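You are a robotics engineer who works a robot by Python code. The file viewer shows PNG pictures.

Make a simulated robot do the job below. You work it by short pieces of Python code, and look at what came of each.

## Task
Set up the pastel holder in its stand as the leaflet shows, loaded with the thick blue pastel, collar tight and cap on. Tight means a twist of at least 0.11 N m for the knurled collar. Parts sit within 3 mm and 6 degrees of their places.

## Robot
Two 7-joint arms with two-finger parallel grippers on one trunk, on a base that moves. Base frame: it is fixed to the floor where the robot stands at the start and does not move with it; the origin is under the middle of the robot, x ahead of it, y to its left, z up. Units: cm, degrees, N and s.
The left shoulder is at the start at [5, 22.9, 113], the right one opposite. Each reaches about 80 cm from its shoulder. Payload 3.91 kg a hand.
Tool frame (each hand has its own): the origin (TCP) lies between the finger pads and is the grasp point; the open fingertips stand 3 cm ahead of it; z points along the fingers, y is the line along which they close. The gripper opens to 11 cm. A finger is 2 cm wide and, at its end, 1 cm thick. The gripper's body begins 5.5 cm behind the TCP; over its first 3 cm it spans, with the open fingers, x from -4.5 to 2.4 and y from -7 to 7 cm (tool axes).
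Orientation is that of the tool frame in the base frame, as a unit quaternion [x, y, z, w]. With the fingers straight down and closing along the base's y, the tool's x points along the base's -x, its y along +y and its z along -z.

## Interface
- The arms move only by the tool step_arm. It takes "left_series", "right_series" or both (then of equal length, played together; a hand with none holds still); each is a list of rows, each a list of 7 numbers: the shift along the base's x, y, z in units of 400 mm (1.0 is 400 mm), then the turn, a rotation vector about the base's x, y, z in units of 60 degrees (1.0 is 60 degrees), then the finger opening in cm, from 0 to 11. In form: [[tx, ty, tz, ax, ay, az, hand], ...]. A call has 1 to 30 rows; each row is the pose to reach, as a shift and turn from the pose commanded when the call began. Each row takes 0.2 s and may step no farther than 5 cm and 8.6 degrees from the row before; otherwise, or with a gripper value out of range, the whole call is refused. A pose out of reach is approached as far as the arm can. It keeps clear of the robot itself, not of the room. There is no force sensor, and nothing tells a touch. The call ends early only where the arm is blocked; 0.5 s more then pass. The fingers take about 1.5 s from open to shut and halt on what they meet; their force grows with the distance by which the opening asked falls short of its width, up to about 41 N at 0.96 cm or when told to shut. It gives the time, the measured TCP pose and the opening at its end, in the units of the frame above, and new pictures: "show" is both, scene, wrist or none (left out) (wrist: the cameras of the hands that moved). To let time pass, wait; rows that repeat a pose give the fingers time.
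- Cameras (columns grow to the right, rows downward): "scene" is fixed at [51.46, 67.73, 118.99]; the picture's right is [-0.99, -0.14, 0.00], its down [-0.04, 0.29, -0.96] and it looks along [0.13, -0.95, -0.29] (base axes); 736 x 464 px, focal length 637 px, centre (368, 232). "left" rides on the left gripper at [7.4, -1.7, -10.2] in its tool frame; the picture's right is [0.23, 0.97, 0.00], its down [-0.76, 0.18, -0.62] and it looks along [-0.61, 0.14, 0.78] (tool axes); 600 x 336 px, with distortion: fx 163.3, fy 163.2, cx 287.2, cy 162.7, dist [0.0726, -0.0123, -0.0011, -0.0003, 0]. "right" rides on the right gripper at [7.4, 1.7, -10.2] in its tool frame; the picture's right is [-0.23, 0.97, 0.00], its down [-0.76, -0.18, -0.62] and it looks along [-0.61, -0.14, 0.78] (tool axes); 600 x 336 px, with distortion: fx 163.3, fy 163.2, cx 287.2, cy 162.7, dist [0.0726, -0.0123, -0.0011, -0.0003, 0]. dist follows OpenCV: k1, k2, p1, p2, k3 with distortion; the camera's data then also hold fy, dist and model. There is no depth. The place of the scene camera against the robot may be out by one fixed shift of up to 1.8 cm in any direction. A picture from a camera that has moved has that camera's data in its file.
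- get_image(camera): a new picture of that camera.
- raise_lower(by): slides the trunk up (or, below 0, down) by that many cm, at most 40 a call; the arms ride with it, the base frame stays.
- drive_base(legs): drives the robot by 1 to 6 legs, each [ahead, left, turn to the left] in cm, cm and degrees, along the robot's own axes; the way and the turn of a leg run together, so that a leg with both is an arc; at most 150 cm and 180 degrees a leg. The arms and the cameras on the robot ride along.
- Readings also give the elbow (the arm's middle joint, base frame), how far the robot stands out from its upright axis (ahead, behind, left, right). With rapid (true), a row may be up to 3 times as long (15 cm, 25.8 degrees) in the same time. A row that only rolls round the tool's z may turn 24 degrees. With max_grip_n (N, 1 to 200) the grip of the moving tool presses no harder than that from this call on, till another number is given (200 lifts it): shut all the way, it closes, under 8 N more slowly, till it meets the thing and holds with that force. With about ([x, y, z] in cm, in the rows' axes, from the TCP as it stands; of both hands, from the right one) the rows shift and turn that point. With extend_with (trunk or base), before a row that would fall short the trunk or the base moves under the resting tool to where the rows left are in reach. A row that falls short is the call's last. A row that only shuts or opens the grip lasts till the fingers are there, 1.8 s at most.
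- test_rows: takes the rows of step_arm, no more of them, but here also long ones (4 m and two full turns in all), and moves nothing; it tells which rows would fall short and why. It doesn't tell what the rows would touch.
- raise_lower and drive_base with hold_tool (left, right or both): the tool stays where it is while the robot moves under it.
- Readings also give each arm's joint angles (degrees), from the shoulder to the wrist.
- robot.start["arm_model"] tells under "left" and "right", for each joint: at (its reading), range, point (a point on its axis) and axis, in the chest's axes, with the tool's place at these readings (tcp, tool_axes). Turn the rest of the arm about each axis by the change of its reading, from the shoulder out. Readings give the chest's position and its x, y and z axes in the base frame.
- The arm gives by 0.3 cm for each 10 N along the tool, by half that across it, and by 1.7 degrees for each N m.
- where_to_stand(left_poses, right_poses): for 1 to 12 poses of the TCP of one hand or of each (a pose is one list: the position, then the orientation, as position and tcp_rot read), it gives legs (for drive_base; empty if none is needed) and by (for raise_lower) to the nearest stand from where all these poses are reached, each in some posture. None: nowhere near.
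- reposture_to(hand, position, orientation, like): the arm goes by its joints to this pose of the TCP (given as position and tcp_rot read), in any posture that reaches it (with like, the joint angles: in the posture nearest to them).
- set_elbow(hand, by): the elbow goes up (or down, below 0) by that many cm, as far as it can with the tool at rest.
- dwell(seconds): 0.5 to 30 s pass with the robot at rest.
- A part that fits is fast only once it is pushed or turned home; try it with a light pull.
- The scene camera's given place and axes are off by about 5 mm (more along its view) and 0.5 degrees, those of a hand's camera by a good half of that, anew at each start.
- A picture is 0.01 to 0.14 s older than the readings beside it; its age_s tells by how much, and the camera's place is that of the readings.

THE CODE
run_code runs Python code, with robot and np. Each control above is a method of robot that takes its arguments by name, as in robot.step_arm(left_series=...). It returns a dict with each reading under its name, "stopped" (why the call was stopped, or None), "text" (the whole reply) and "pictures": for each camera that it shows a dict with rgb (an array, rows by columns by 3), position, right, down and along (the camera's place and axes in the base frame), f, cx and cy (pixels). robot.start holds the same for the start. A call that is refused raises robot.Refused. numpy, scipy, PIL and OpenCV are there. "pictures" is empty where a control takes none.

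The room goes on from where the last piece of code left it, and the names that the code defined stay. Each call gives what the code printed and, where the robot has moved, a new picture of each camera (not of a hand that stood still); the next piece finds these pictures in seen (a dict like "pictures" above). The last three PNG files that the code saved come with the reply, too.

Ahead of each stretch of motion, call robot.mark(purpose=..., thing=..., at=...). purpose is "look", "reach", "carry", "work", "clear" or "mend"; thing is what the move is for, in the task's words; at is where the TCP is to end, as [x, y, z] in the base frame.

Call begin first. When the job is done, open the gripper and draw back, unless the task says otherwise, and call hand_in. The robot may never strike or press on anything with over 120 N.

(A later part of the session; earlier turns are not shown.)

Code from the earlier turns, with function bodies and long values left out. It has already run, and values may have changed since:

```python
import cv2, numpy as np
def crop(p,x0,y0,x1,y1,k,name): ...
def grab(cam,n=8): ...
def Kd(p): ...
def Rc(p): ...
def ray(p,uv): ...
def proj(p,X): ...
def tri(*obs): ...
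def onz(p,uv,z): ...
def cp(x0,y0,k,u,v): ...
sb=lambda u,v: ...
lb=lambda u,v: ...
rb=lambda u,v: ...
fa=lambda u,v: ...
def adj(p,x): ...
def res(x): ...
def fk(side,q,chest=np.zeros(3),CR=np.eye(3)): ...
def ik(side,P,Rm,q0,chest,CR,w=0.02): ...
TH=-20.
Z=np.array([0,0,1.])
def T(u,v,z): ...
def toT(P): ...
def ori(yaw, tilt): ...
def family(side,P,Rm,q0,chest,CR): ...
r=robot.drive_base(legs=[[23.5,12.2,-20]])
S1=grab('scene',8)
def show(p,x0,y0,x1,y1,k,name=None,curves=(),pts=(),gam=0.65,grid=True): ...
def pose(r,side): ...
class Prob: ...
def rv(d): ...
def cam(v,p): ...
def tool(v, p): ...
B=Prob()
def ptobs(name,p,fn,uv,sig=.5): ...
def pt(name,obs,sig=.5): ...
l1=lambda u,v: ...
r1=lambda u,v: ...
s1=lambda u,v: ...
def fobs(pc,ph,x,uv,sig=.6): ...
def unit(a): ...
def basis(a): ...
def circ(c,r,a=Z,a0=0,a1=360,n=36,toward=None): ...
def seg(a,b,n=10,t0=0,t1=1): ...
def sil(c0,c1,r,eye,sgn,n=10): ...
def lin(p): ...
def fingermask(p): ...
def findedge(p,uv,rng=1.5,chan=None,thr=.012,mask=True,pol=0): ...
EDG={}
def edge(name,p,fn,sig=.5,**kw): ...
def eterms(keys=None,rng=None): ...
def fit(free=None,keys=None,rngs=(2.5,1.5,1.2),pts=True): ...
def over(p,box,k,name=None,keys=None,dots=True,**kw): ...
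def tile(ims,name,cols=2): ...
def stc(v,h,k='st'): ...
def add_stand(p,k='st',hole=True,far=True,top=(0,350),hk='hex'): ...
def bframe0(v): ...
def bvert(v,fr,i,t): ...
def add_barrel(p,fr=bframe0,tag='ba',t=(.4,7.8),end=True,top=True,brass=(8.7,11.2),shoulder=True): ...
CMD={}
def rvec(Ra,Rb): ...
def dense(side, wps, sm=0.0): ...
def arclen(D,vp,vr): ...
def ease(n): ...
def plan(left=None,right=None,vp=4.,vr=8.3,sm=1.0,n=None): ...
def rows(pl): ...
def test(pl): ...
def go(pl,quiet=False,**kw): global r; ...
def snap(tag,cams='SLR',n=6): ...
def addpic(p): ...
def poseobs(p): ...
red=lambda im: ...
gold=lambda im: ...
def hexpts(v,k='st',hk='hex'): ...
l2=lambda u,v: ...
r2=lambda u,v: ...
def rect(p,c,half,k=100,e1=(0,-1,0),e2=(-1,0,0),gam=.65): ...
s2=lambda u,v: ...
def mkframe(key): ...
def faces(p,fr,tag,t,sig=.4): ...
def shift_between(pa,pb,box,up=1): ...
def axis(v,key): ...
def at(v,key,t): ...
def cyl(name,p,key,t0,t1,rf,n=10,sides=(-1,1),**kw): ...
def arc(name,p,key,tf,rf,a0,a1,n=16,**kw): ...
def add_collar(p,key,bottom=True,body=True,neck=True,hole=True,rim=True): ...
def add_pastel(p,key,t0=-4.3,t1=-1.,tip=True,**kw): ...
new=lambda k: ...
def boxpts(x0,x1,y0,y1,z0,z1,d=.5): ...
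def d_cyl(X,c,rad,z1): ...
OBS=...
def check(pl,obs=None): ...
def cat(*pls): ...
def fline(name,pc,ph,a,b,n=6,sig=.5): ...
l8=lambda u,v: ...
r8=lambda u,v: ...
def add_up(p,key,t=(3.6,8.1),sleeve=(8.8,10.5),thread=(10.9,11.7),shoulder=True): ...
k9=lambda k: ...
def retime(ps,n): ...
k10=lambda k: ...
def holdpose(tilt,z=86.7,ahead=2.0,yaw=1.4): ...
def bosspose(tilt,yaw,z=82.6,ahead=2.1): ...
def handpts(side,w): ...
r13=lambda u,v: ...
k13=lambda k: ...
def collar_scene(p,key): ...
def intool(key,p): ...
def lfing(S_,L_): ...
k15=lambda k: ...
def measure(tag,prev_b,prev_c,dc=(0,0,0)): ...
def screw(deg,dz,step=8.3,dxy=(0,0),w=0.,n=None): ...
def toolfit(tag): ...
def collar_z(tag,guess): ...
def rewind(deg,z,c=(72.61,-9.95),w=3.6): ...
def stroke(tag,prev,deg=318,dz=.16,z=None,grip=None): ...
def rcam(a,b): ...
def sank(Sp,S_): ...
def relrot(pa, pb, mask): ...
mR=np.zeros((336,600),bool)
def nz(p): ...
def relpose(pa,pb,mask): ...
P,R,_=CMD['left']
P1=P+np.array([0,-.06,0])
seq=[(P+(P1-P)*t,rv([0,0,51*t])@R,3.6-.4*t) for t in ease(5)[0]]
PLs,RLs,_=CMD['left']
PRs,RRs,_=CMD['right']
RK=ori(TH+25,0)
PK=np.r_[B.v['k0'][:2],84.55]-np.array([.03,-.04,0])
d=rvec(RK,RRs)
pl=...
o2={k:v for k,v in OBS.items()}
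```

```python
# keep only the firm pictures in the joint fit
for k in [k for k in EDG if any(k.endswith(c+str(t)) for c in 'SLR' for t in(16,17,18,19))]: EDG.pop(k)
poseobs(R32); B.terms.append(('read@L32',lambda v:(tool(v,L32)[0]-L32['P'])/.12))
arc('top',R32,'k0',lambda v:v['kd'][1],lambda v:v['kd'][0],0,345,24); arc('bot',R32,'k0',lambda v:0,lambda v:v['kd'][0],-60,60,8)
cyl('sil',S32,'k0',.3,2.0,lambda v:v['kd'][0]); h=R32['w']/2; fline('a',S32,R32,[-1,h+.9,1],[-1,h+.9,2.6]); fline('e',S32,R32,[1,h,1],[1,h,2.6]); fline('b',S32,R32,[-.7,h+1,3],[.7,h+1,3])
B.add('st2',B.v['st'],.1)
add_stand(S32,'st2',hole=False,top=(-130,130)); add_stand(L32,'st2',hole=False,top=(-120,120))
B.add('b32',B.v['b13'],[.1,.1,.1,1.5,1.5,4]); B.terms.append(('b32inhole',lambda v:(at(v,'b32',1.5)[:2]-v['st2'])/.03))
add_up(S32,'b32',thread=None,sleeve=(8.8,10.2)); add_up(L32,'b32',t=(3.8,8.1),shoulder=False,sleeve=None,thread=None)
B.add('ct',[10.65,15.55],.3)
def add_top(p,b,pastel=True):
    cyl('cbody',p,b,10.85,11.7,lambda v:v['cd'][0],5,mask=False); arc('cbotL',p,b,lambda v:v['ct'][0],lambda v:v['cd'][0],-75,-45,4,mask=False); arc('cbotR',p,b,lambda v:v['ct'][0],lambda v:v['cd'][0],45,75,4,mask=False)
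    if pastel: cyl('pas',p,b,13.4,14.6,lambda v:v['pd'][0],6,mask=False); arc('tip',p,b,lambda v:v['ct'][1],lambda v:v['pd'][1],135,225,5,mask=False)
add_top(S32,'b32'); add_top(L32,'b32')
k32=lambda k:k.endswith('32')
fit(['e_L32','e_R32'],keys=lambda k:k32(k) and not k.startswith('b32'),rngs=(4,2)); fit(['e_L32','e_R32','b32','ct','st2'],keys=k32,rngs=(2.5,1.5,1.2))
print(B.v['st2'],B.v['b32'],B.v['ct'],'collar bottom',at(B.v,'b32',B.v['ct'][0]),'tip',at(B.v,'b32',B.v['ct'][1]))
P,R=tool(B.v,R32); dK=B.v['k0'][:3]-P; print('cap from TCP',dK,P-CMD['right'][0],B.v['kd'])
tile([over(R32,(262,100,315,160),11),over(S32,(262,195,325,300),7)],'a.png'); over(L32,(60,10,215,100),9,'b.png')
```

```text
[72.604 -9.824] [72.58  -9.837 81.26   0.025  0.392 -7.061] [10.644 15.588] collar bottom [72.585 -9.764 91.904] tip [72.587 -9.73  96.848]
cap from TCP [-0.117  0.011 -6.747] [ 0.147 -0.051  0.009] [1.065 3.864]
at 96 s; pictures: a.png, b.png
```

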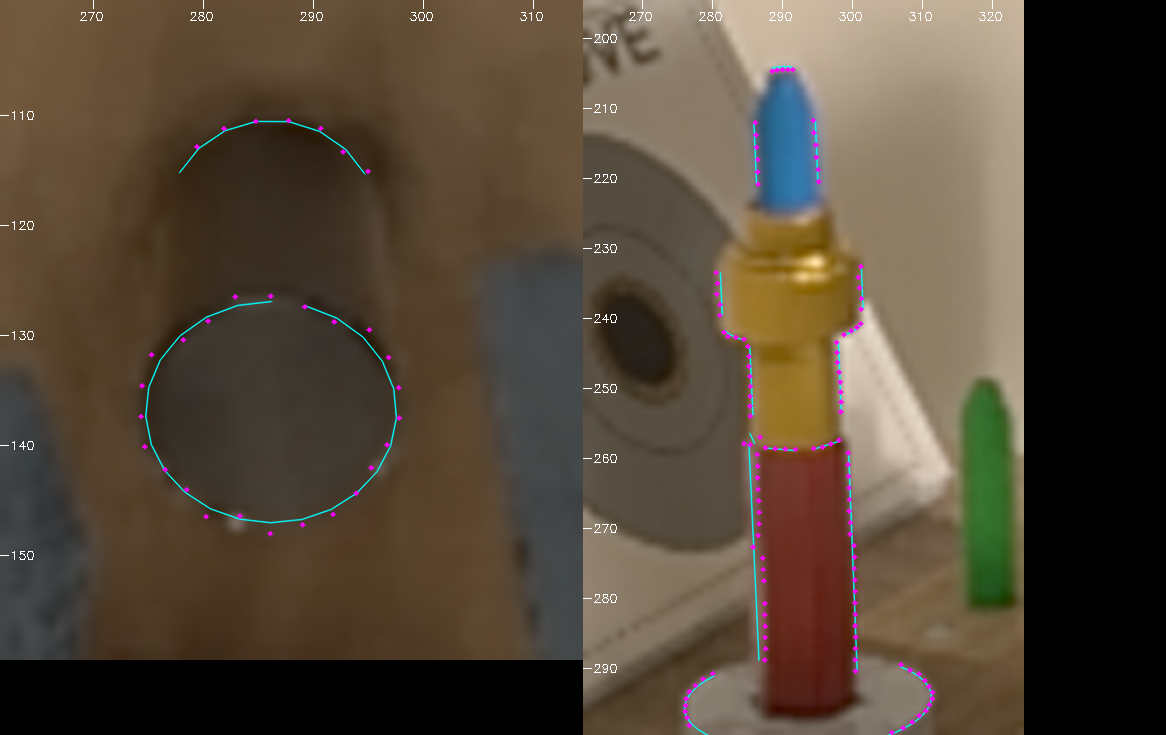

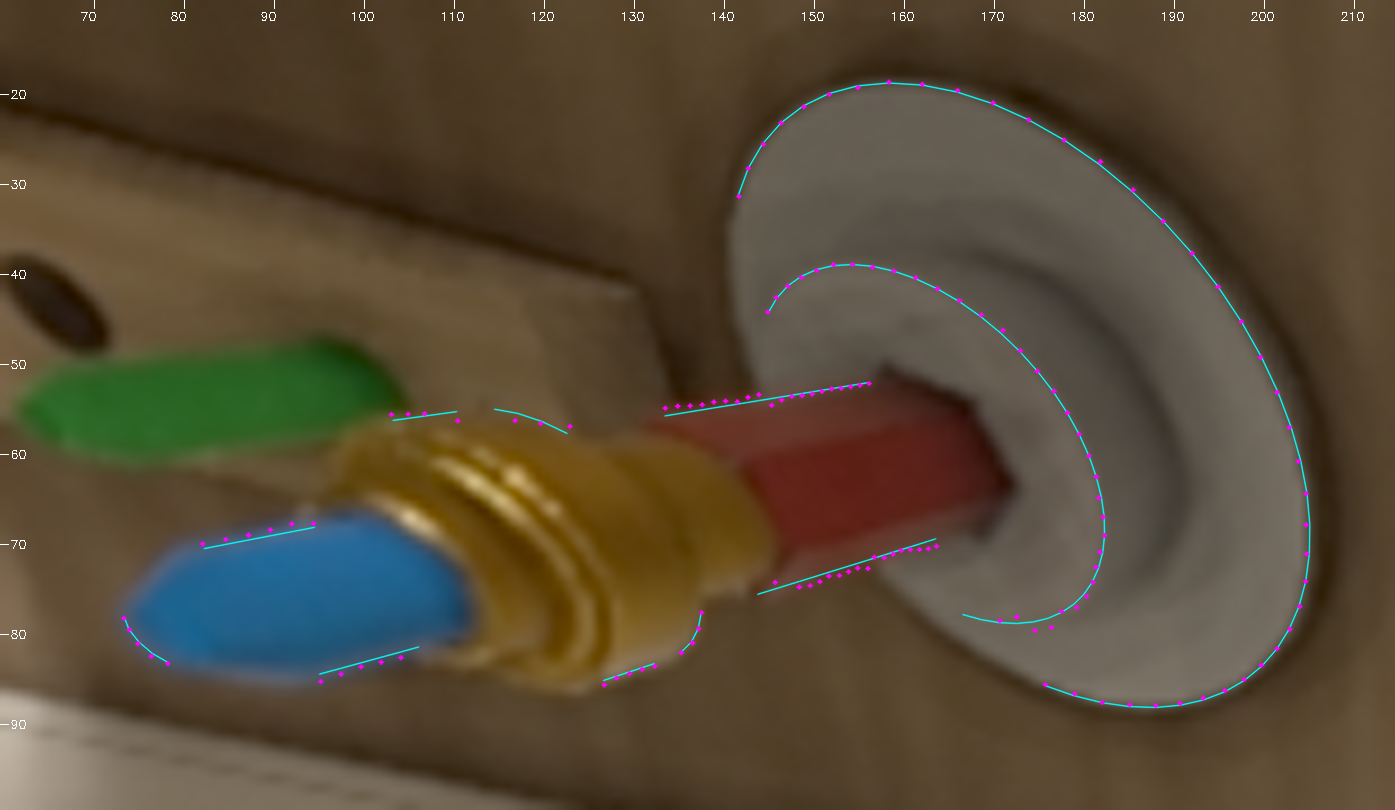

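```python
PG=CMD['right'][0]+np.array([-.1,.0,-2.2])
pl=plan(right=[(PG,None,2.8)],vp=1.2); pl['right'].append((PG,RK,0.))
robot.mark(purpose='reach',thing='cap',at=[float(x) for x in PG])
go(pl,max_grip_n=22); snap(33,'R')
if 1.9<r['right_width']<2.4:
    PO=np.array([72.59-.04,-9.75+.05,102.35])
    pl=plan(right=[(PG+[0,0,5],None,0),(np.r_[PG[:2]*.72+PO[:2]*.28,100.5],None,0),(np.r_[PG[:2]*.25+PO[:2]*.75,103.6],None,0),(PO,None,0)],vp=3,sm=.9)
    for P,R,w in pl['right']: print(toT(P).round(1),'cap clear %.1f'%min(d_cyl(circ(P-[0,0,4.55],1.07),*OBS[k]) for k in('pastel','collar','green')))
    t_=robot.test_rows(**rows(pl))['text']; print(t_)
    if 'every row' in t_:
        robot.mark(purpose='carry',thing='cap over the pastel',at=[float(x) for x in PO])
        go(pl); snap(34)
        tile([show(R34,245,75,335,195,7),show(S34,250,140,340,270,7)],'a.png'); show(L34,0,20,220,160,6,'b.png')
```

```text
right rows 5 at [ 63.09 -17.41  84.75] err [ 0.115 -0.143  0.2  ] [-0.    0.11  0.04] w 2.17 q [83.2, 32.4, -99.2, 99.9, -97.9, 78.4, -135.9] chest z 113.45 t 97.1
R33 tool from cam [ 63.114 -17.268  84.613] -cmd [ 0.14  -0.001  0.063] [0.07 0.04 0.08]
[ -6.1 -10.5  85.7] cap clear 6.7
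[ -6.1 -10.5  87.9] cap clear 6.7
[ -5.9 -10.2  90.6] cap clear 6.5
[-5.5 -9.5 93.2] cap clear 6.2
[-5.1 -8.8 95.9] cap clear 6.9
[-4.6 -8.1 98.5] cap clear 7.0
[ -3.9  -7.  100.8] cap clear 6.0
[ -2.7  -4.9 102.2] cap clear 4.1
[ -1.3  -2.8 103.3] cap clear 2.5
[ -0.2  -1.  102.8] cap clear 1.5
[  0.3  -0.1 102.4] cap clear 1.1
every row is in reach
right rows 11 at [ 72.58  -9.68 102.43] err [0.03 0.02 0.08] [0.   0.   0.04] w 2.14 q [97.9, 10.6, -88.5, 73.1, -83.4, 95.0, -141.8] chest z 114.31 t 99.8
L34 tool from cam [ 78.48    7.676 103.053] -cmd [0.023 0.261 0.053] [0.14 0.03 0.18]
R34 tool from cam [ 72.594  -9.791 102.378] -cmd [ 0.044 -0.091  0.028] [-0.01  0.1   0.1 ]
at 100 s; pictures: scene, right, a.png, b.png
```

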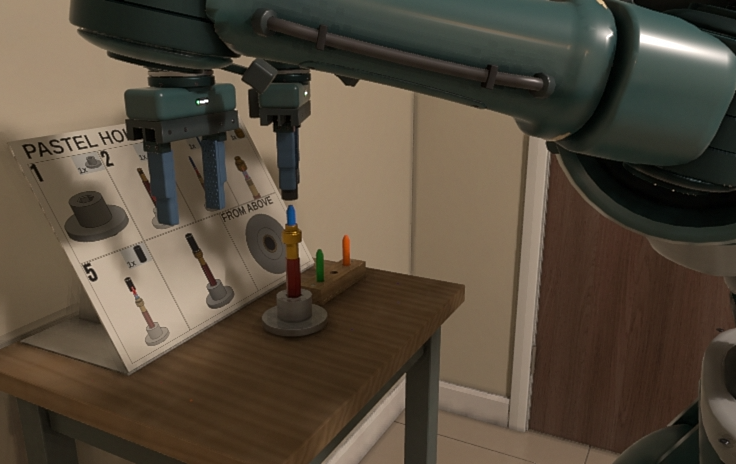

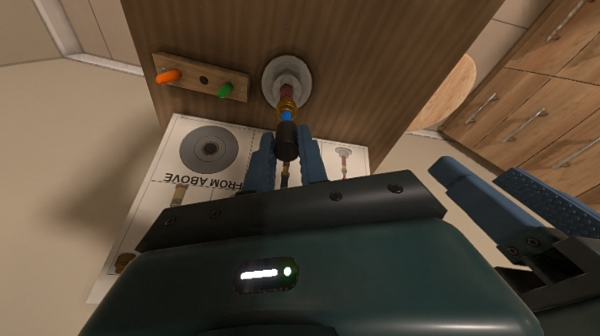

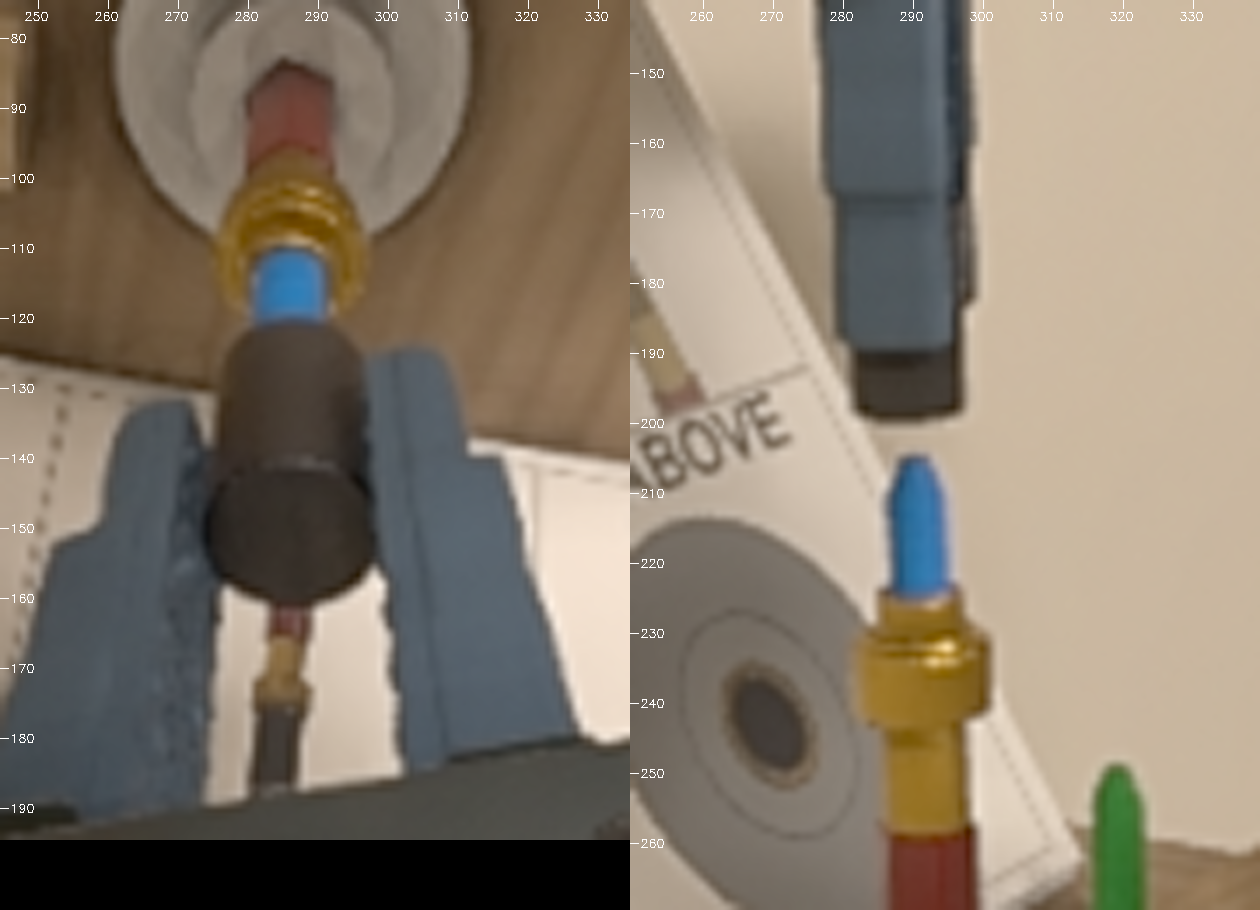

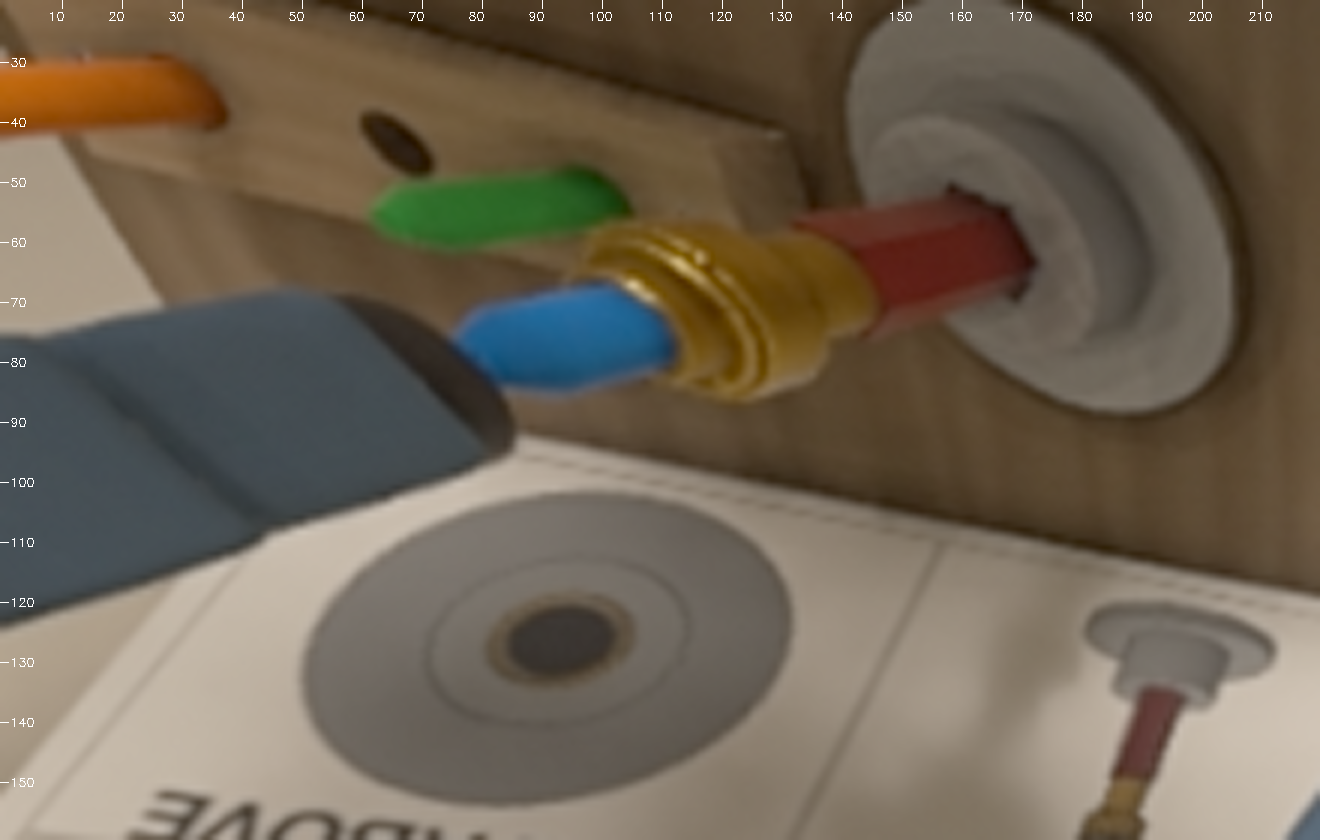

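```python
def capfit(tag,guess,pastel=True):
    S_,R_,L_=[globals()[c+str(tag)] for c in 'SRL']; b='b%s'%tag; k='k%s'%tag
    poseobs(R_); B.v['e_'+L_['id']][:]=B.v['e_L32']
    edge('st_disc',R_,lambda v,e:circ(stc(v,v['std'][1],'st2'),v['std'][0],Z,-135,135,50,e)); add_stand(L_,'st2',hole=False,top=(-120,120))
    B.add(b,B.v['b32'],[.05,.05,.03,1.2,1.2,3]); B.terms.append((b+'inhole',lambda v:(at(v,b,1.5)[:2]-v['st2'])/.03))
    for p in(S_,L_): add_top(p,b,pastel and p is S_)
    cyl('slv',S_,b,8.8,10.2,lambda v:v['br'][0],8); arc('cring',R_,b,lambda v:11.3,lambda v:v['cd'][0],60,100,6,mask=False); arc('cring2',R_,b,lambda v:11.3,lambda v:v['cd'][0],-100,-60,6,mask=False)
    if pastel: cyl('pas',R_,b,13.3,14.0,lambda v:v['pd'][0],5,mask=False); cyl('pas',L_,b,13.6,14.6,lambda v:v['pd'][0],5,mask=False)
    B.add(k,np.r_[guess,0,0],[.3,.3,.3,.5,.5])
    cyl('sil',S_,k,.15,1.0,lambda v:v['kd'][0],6,mask=False); arc('top',R_,k,lambda v:v['kd'][1],lambda v:v['kd'][0],125,235,10,mask=False)
    arc('bot',R_,k,lambda v:0,lambda v:v['kd'][0],-60,60,10,mask=False); arc('bot',S_,k,lambda v:0,lambda v:v['kd'][0],-60,60,10,mask=False); arc('bot',L_,k,lambda v:0,lambda v:v['kd'][0],-70,70,12,mask=False)
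    kk=lambda x:x.endswith(str(tag))
    fit(['e_'+R_['id'],'e_'+L_['id']],keys=lambda x:kk(x) and x.startswith('st'),rngs=(3,2)); fit(['e_'+R_['id'],'e_'+L_['id'],b,k],keys=kk,rngs=(2.5,1.5,1.2))
    neck=at(B.v,b,13.0); print(b,B.v[b],'neck top',neck,k,B.v[k],'offset',B.v[k][:3]-neck,'tool-cmd',tool(B.v,R_)[0]-CMD['right'][0]); return B.v[k][:3]-neck
off=capfit(34,[72.6,-9.75,97.8])
tile([over(R34,(262,90,315,170),10),over(S34,(268,180,312,260),10)],'a.png')
if np.hypot(*off[:2])<.2:
    P0=CMD['right'][0]-np.r_[off[:2]*.8,0]; D=off[2]-.35
    seq=[(P0-np.array([0,0,D*t]),RK,0.) for t in ease(6)[0]]
    robot.mark(purpose='carry',thing='cap over the pastel',at=[float(x) for x in seq[-1][0]])
    go(dict(right=seq)); snap(35); off2=capfit(35,B.v['k34'][:3]-np.r_[off[:2]*.8,D],False)
    tile([over(R35,(262,90,315,170),10),over(S35,(268,190,312,270),10)],'b.png'); over(L35,(40,30,190,120),8,'c.png')
```

```text
b34 [72.603 -9.831 81.247 -0.06   0.18  -7.061] neck top [72.589 -9.79  94.247] k34 [72.636 -9.733 97.733  0.278 -0.046] offset [0.046 0.057 3.486] tool-cmd [ 0.088 -0.049  0.013]
right rows 6 at [72.45 -9.73 99.33] err [-0.063  0.016  0.116] [-0.    0.11  0.04] w 2.14 q [95.0, 11.1, -90.0, 74.6, -85.4, 92.2, -141.1] chest z 114.31 t 101.3
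L35 tool from cam [ 78.488   7.686 103.051] -cmd [0.031 0.271 0.051] [0.13 0.05 0.19]
R35 tool from cam [72.441 -9.733 99.282] -cmd [-0.072  0.013  0.068] [0.16 0.11 0.08]
b35 [72.589 -9.829 81.257  0.183 -0.148 -7.061] neck top [72.631 -9.862 94.257] k35 [72.501 -9.733 94.603  0.269 -0.171] offset [-0.13   0.129  0.346] tool-cmd [-0.013 -0.026  0.03 ]
at 101 s; pictures: scene, right, a.png, b.png, c.png
```

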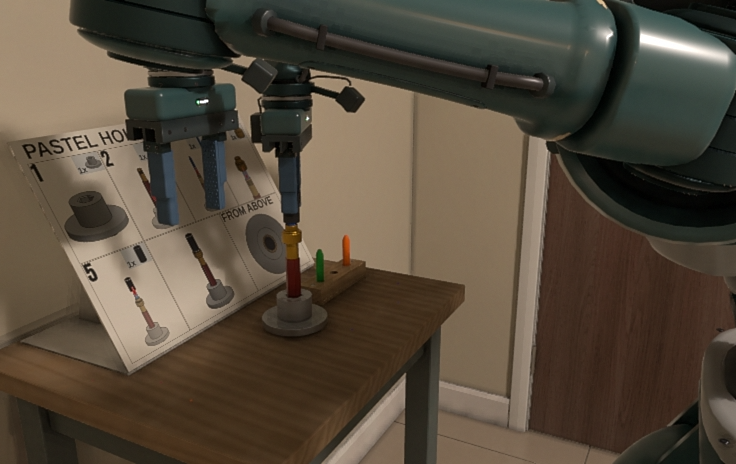

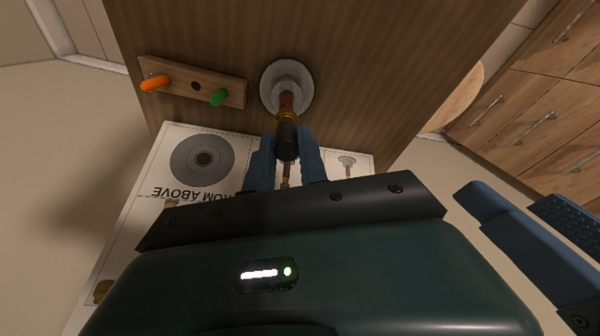

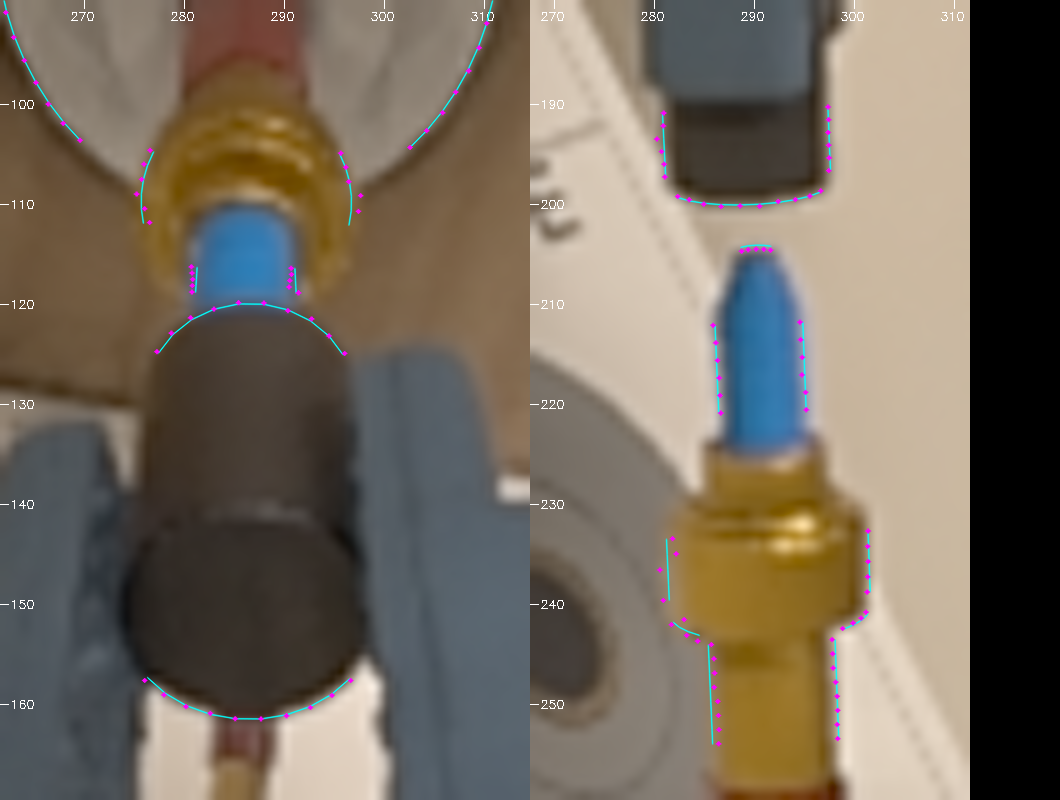

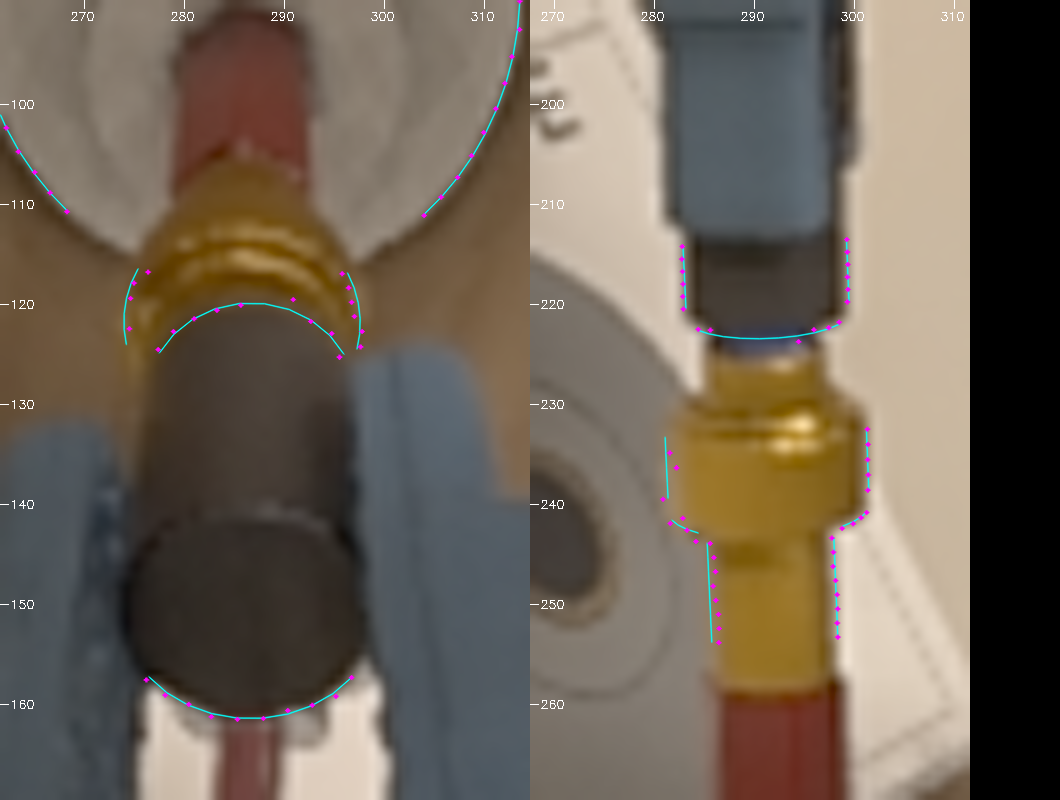

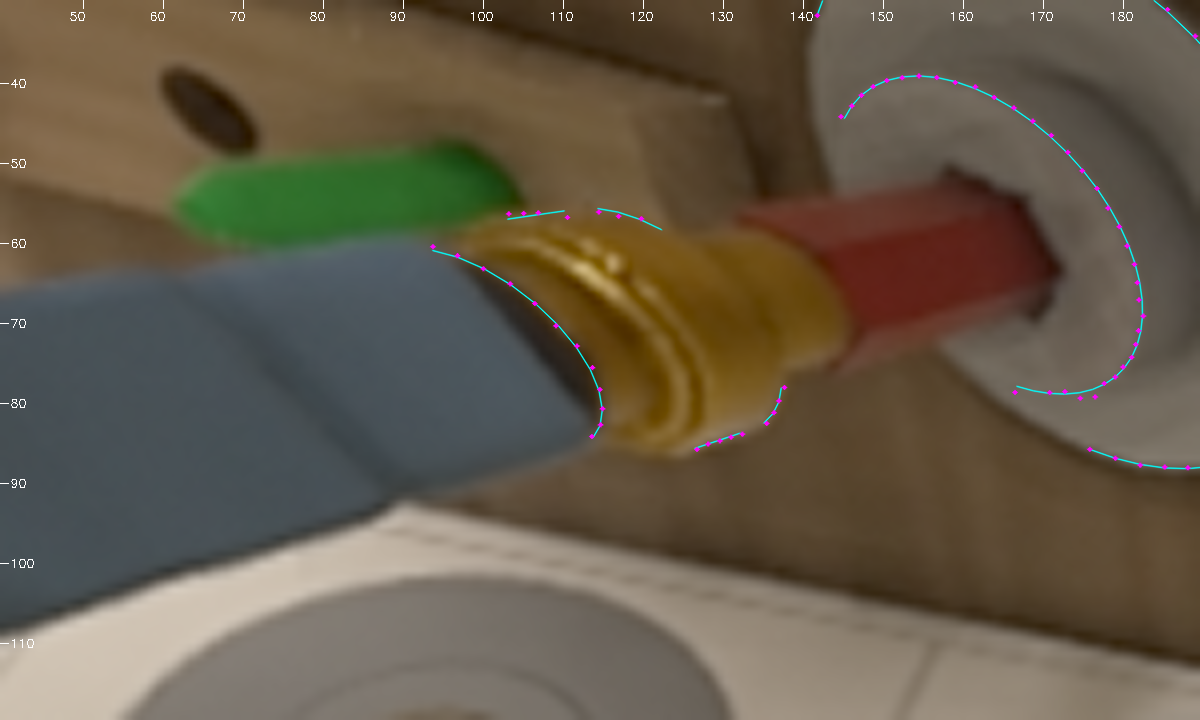

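```python
P0=CMD['right'][0]+np.array([.06,-.08,0]); seq=[(P0-np.array([0,0,dz]),RK,0.) for dz in(.08,.25,.45,.7,.95,1.15)]
robot.mark(purpose='work',thing='press the cap home',at=[float(x) for x in seq[-1][0]])
go(dict(right=seq)); snap(36)
print('hand',shift_between(S35,S36,(278,165,303,212)),'collar',shift_between(S35,S36,(279,234,304,262)),'cap in fingers',shift_between(R35,R36,(274,138,298,163)))
tile([show(R36,262,90,315,170,10),show(S36,268,190,312,270,10),show(S35,268,190,312,270,10)],'a.png',3); show(L36,40,30,190,120,8,'b.png')
```

```text
right rows 6 at [72.52 -9.82 98.19] err [-0.053  0.006  0.126] [0.   0.   0.04] w 2.14 q [94.0, 11.1, -90.6, 74.4, -86.2, 91.2, -141.3] chest z 114.32 t 102.9
L36 tool from cam [ 78.47    7.684 103.063] -cmd [0.014 0.27  0.063] [0.12 0.03 0.19]
R36 tool from cam [72.651 -9.857 98.119] -cmd [ 0.078 -0.031  0.055] [0.02 0.01 0.09]
hand (array([-0.495,  7.482], dtype=float32), 0.97) collar (array([0.04 , 0.103], dtype=float32), 0.998) cap in fingers (array([ 0.198, -0.184], dtype=float32), 0.952)
at 103 s; pictures: scene, right, a.png, b.png
```

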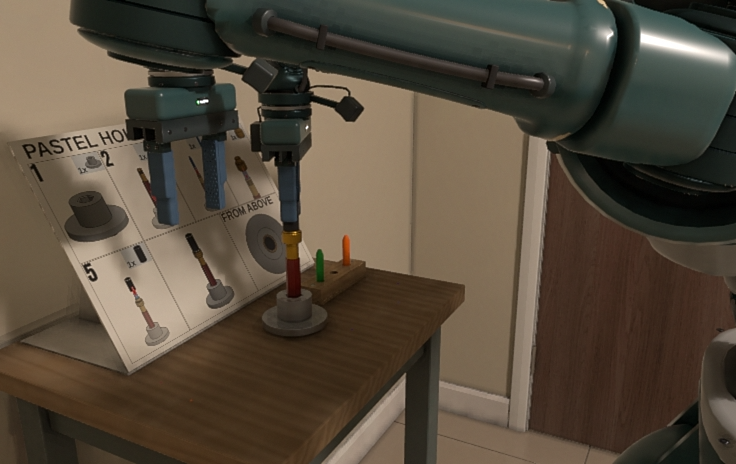

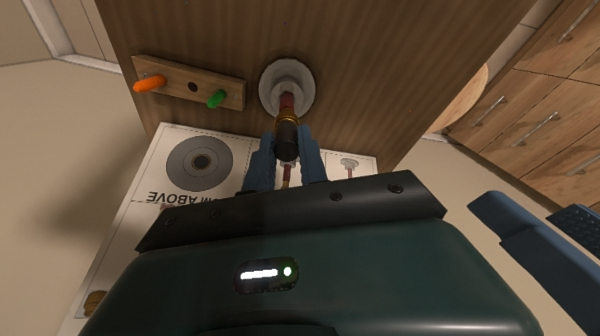

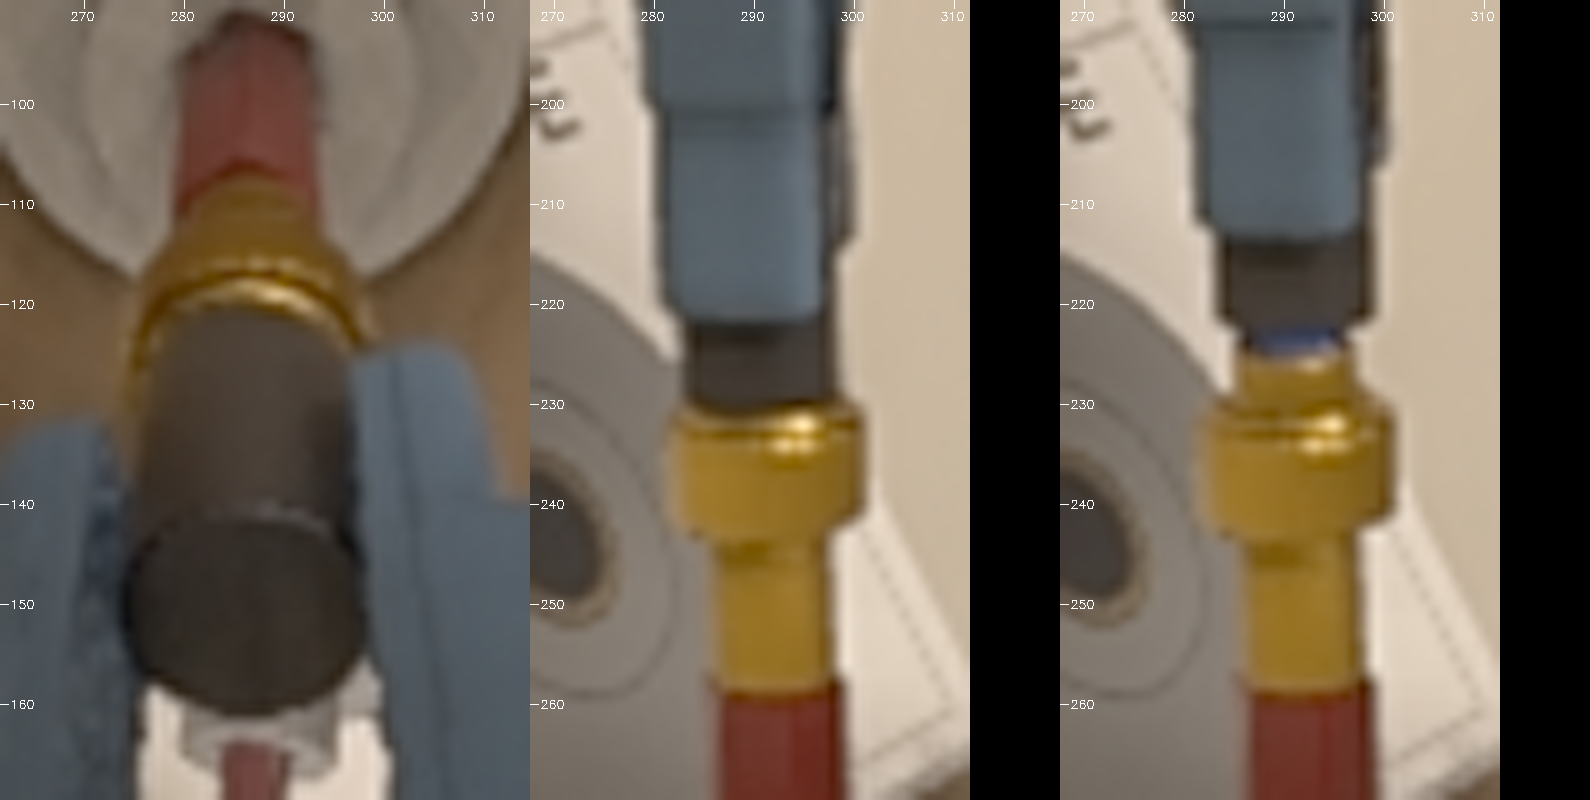

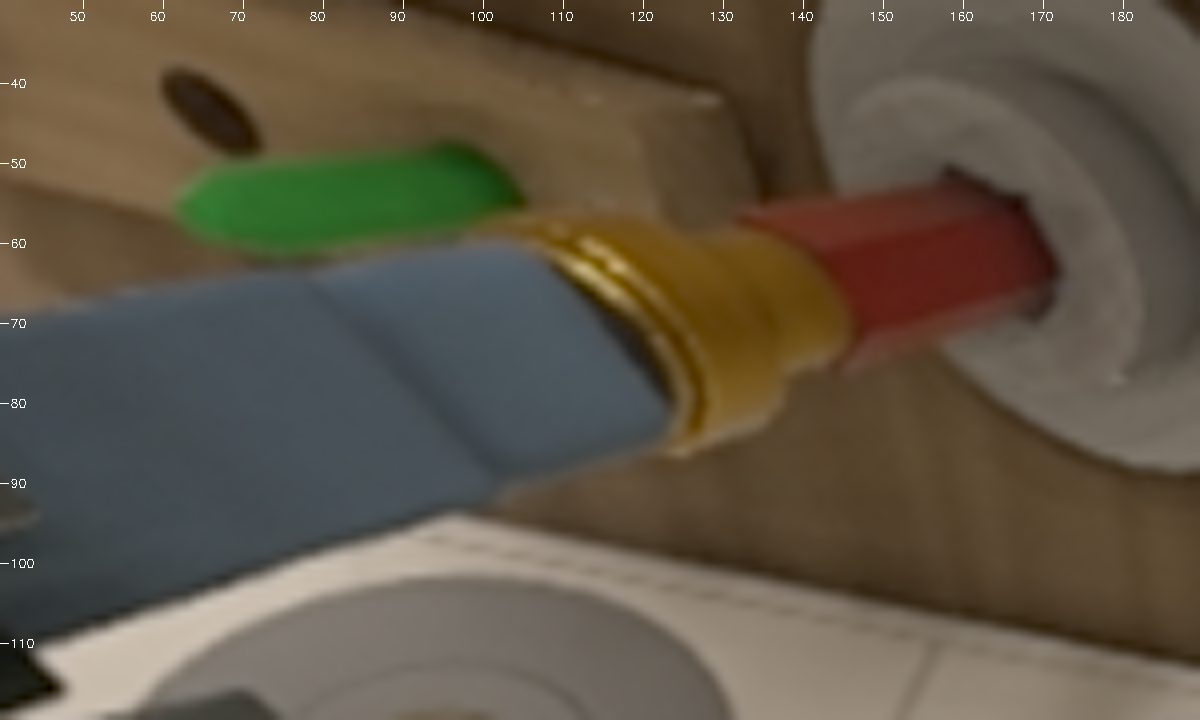

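```python
P0=CMD['right'][0].copy(); PSEAT=P0.copy(); seq=[(P0-np.array([0,0,dz]),RK,0.) for dz in(.25,.5,.7)]
robot.mark(purpose='work',thing='press the cap home',at=[float(x) for x in seq[-1][0]])
go(dict(right=seq)); snap(37)
print('hand',shift_between(S36,S37,(278,172,303,224)),'collar',shift_between(S36,S37,(279,234,304,262)),'cap in fingers',shift_between(R36,R37,(274,138,298,163)))
tile([show(R37,262,90,315,170,10),show(S37,268,190,312,270,10),show(S36,268,190,312,270,10)],'a.png',3)
```

```text
right rows 3 at [72.47 -9.8  98.18] err [-0.103  0.026  0.816] [ 0.   -0.11  0.04] w 2.14 q [93.9, 11.1, -90.6, 74.5, -86.4, 91.1, -141.3] chest z 114.32 t 103.6
L37 tool from cam [ 78.273   7.626 103.068] -cmd [-0.183  0.212  0.068] [0.06 0.01 0.13]
R37 tool from cam [72.48  -9.84  98.114] -cmd [-0.093 -0.015  0.75 ] [-0.04 -0.1   0.07]
hand (array([0.319, 0.046], dtype=float32), 0.99) collar (array([0.058, 0.162], dtype=float32), 0.995) cap in fingers (array([-0.028, -0.022], dtype=float32), 0.999)
at 104 s; pictures: scene, a.png
```

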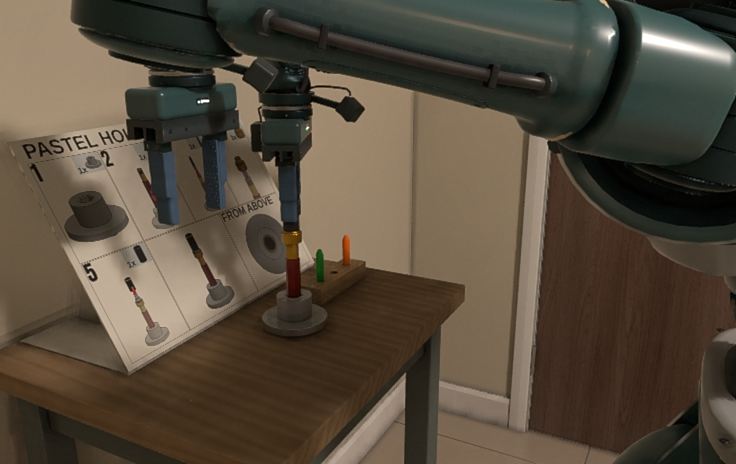

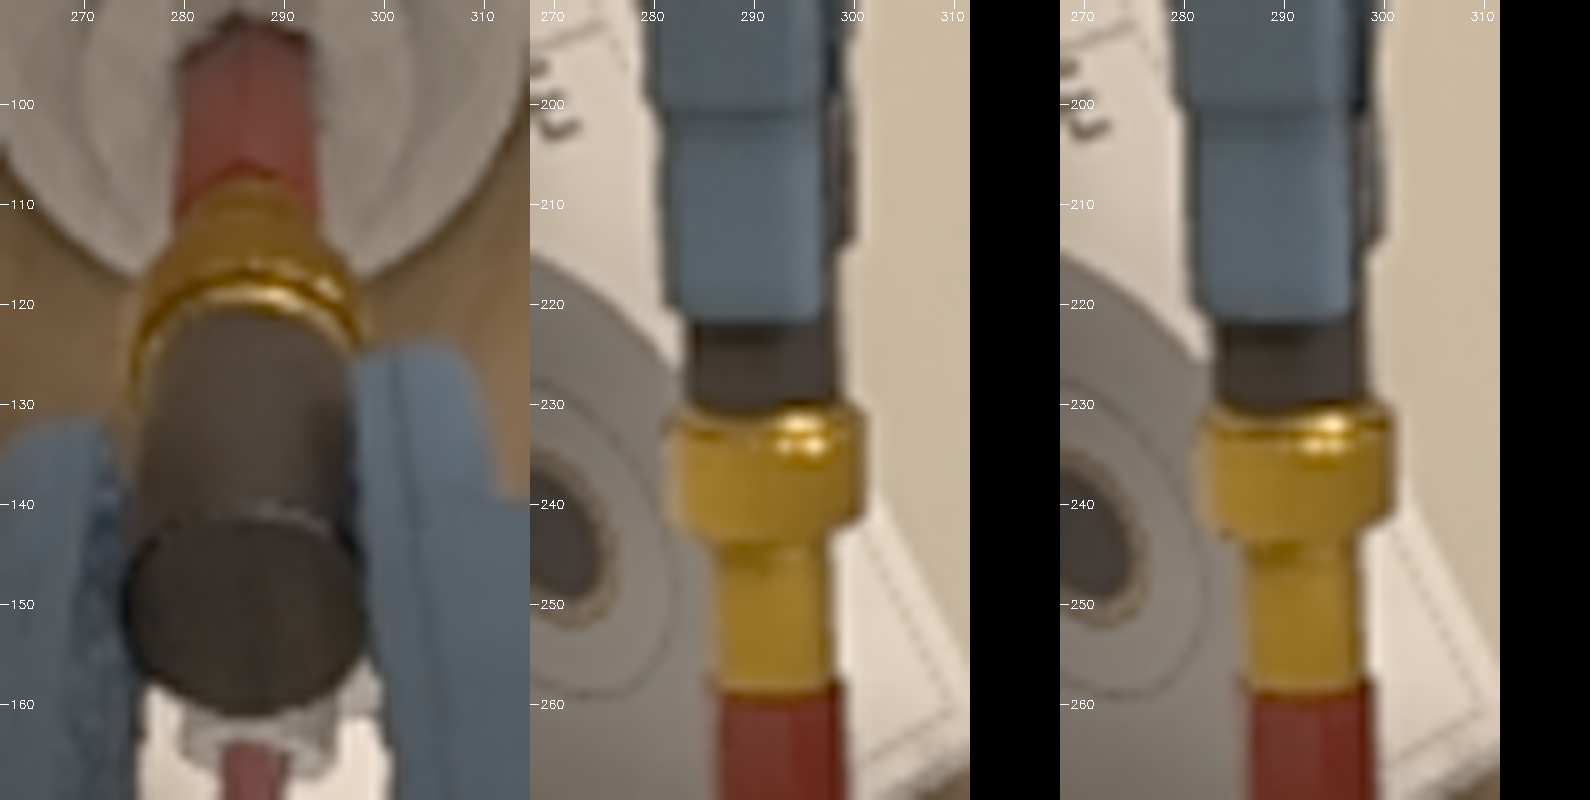

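```python
seq=[(PSEAT+np.array([0,0,dz]),RK,0.) for dz in(-.2,.2,.4)]
robot.mark(purpose='work',thing='try the cap with a light pull',at=[float(x) for x in seq[-1][0]])
go(dict(right=seq)); snap(38)
print('hand',shift_between(S37,S38,(278,172,303,224)),'collar',shift_between(S37,S38,(279,234,304,262)),'stand',shift_between(S37,S38,(258,300,330,338)))
tile([show(R38,262,90,315,170,10),show(S38,268,190,312,270,10),show(S37,268,190,312,270,10)],'a.png',3)
```

```text
right rows 3 at [72.58 -9.78 98.47] err [0.007 0.046 0.006] [-0.    0.11  0.04] w 2.14 q [94.2, 11.2, -90.4, 74.6, -86.0, 91.5, -141.2] chest z 114.25 t 104.5
L38 tool from cam [ 78.428   7.594 103.153] -cmd [-0.028  0.179  0.153] [0.11 0.04 0.13]
R38 tool from cam [72.524 -9.771 98.249] -cmd [-0.049  0.055 -0.215] [0.1  0.15 0.03]
hand (array([ 0.149, -1.848], dtype=float32), 0.99) collar (array([-0.064, -1.866], dtype=float32), 0.994) stand (array([ 0.031, -0.013], dtype=float32), 0.994)
at 105 s; pictures: scene, a.png
```

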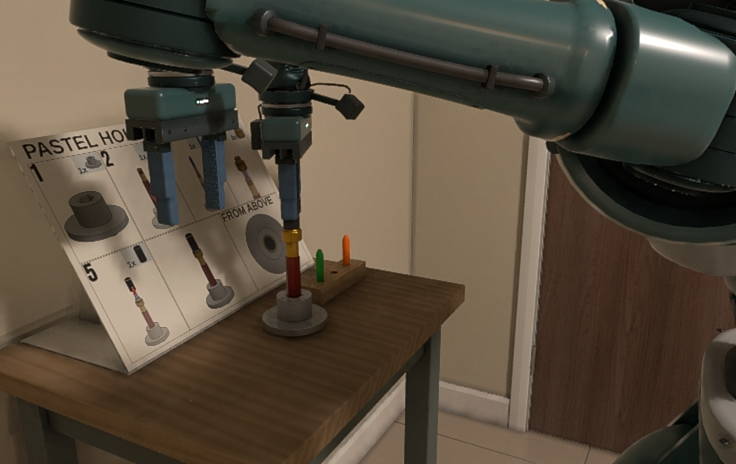

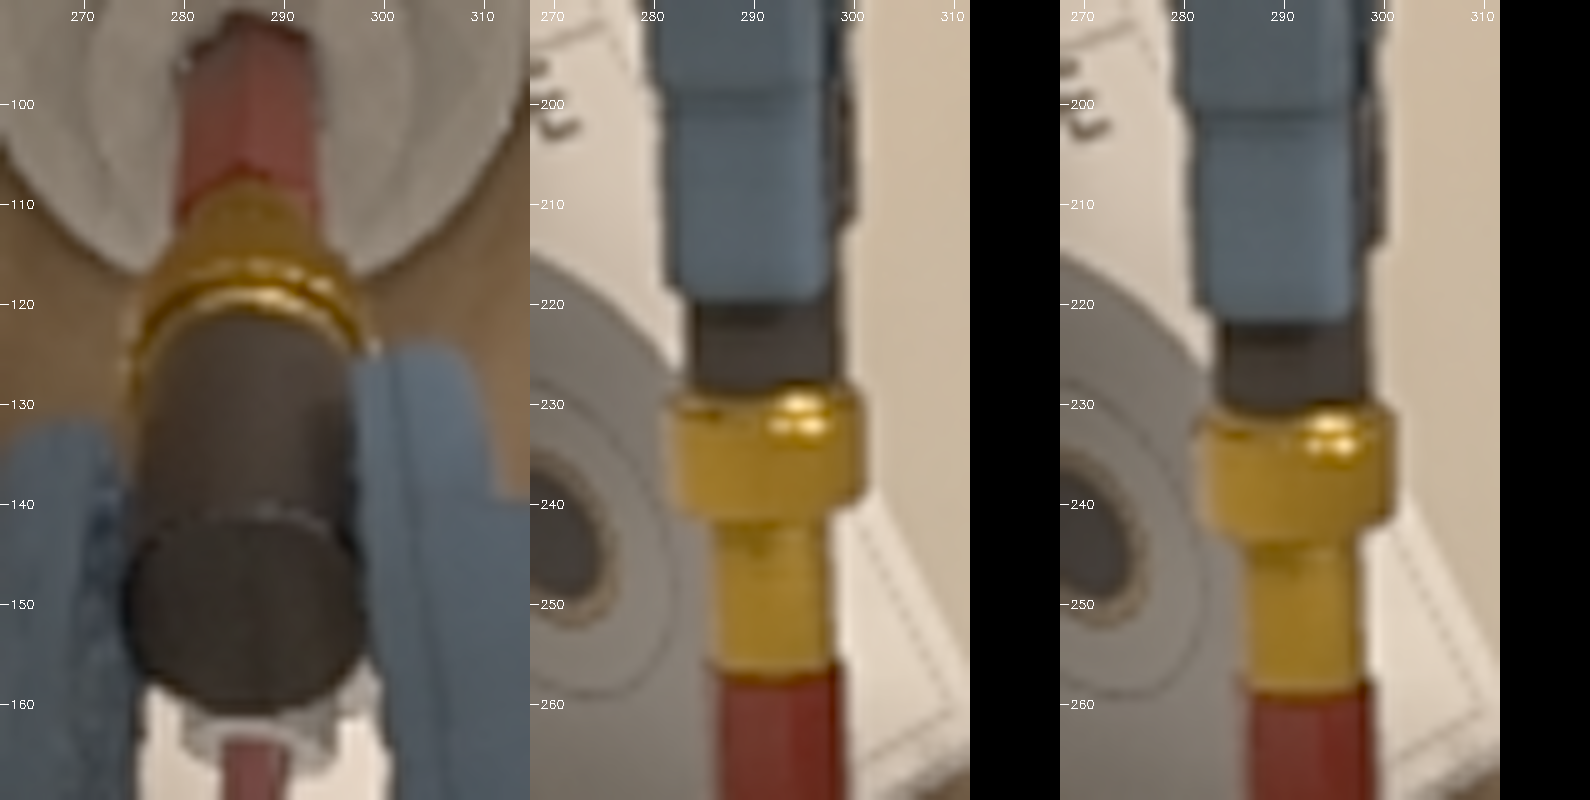

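```python
robot.mark(purpose='carry',thing='seat the pastel holder in its stand',at=[float(x) for x in PSEAT])
go(dict(right=[(PSEAT+[0,0,.1],RK,0.),(PSEAT-[0,0,.2],RK,0.),(PSEAT,RK,0.)]))
PE=T(-9,-16,106)
robot.mark(purpose='clear',thing='let go of the cap and draw back',at=[float(x) for x in PE])
a=dict(right=[(PSEAT,RK,4.5)]); sv=CMD['right']; CMD['right']=[PSEAT,RK,4.5]
b=plan(right=[(PSEAT+[0,0,5],RK,5),(PE,ori(TH+10,0),7)],vp=3.2,sm=.7); CMD['right']=sv
pl=cat(a,b); OBS['pastel']=(B.v['st2'],1.07,97.5); check(pl); t_=robot.test_rows(**rows(pl))['text']; print(t_)
if 'every row' in t_:
    go(pl); snap(39)
    tile([show(S39,250,185,360,345,6),show(S32,250,185,360,345,6)],'a.png'); show(L39,30,10,220,110,7,'b.png')
    print('collar vs before cap',shift_between(S32,S39,(279,234,304,264)),'stand vs start',shift_between(S1,S39,(258,305,330,340)),'green',shift_between(S1,S39,(312,245,327,284)),'orange',shift_between(S1,S39,(339,231,354,268)),'leaflet',shift_between(S1,S39,(70,255,240,330)))
```

```text
right rows 3 at [72.59 -9.85 98.23] err [ 0.017 -0.024  0.166] [-0.    0.11  0.04] w 2.14 q [93.9, 11.3, -90.5, 74.6, -86.2, 91.2, -141.3] chest z 114.26 t 105.4
0  r [ 0.4 -0.2 98.1] fing-pastel 1.2, fing-collar 1.3 | hands 5.3
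1  r [ 0.4 -0.2 99.3] fing-pastel 1.2, fing-collar 2.3 | hands 5.3
2  r [  0.4  -0.2 101.8] fing-pastel 1.9, fing-collar 4.8 | hands 5.3
3  r [ -0.8  -2.1 103.4] fing-pastel 3.0, fing-collar 6.2 | hands 7.2
4  r [ -2.4  -4.8 103.9] fing-pastel 4.0, fing-collar 7.0 | hands 9.9
5  r [ -3.9  -7.5 104.4] fing-pastel 6.0, fing-collar 8.4 | hands 12.6
6  r [ -5.5 -10.1 104.9] fing-pastel 8.5, fing-collar 10.4 | hands 15.5
7  r [ -7.1 -12.8 105.4] fing-pastel 11.2, fing-collar 12.8 | hands 18.3
8  r [ -8.4 -14.9 105.8] fing-pastel 13.4, fing-collar 14.8 | hands 20.7
9  r [ -9. -16. 106.] fing-pastel 14.5, fing-collar 15.9 | hands 21.9
every row is in reach
right rows 10 at [ 58.29 -21.46 106.22] err [-0.08  -0.003  0.22 ] [ 0.    0.   -0.21] w 6.94 q [103.0, 44.2, -85.1, 109.5, -76.4, 99.9, -122.5] chest z 114.04 t 108.6
L39 tool from cam [ 78.429   7.583 103.134] -cmd [-0.027  0.169  0.134] [0.11 0.03 0.12]
R39 tool from cam [ 58.435 -21.484 106.1  ] -cmd [ 0.065 -0.027  0.1  ] [-0.03  0.01 -0.3 ]
collar vs before cap (array([-0.059,  0.238], dtype=float32), 0.878) stand vs start (array([ 0.179, -0.106], dtype=float32), 0.986) green (array([-0.21 , -0.142], dtype=float32), 0.954) orange (array([ 0.595, -0.286], dtype=float32), 0.932) leaflet (array([-0.064, -0.034], dtype=float32), 0.967)
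at 109 s; pictures: scene, right, a.png, b.png
```

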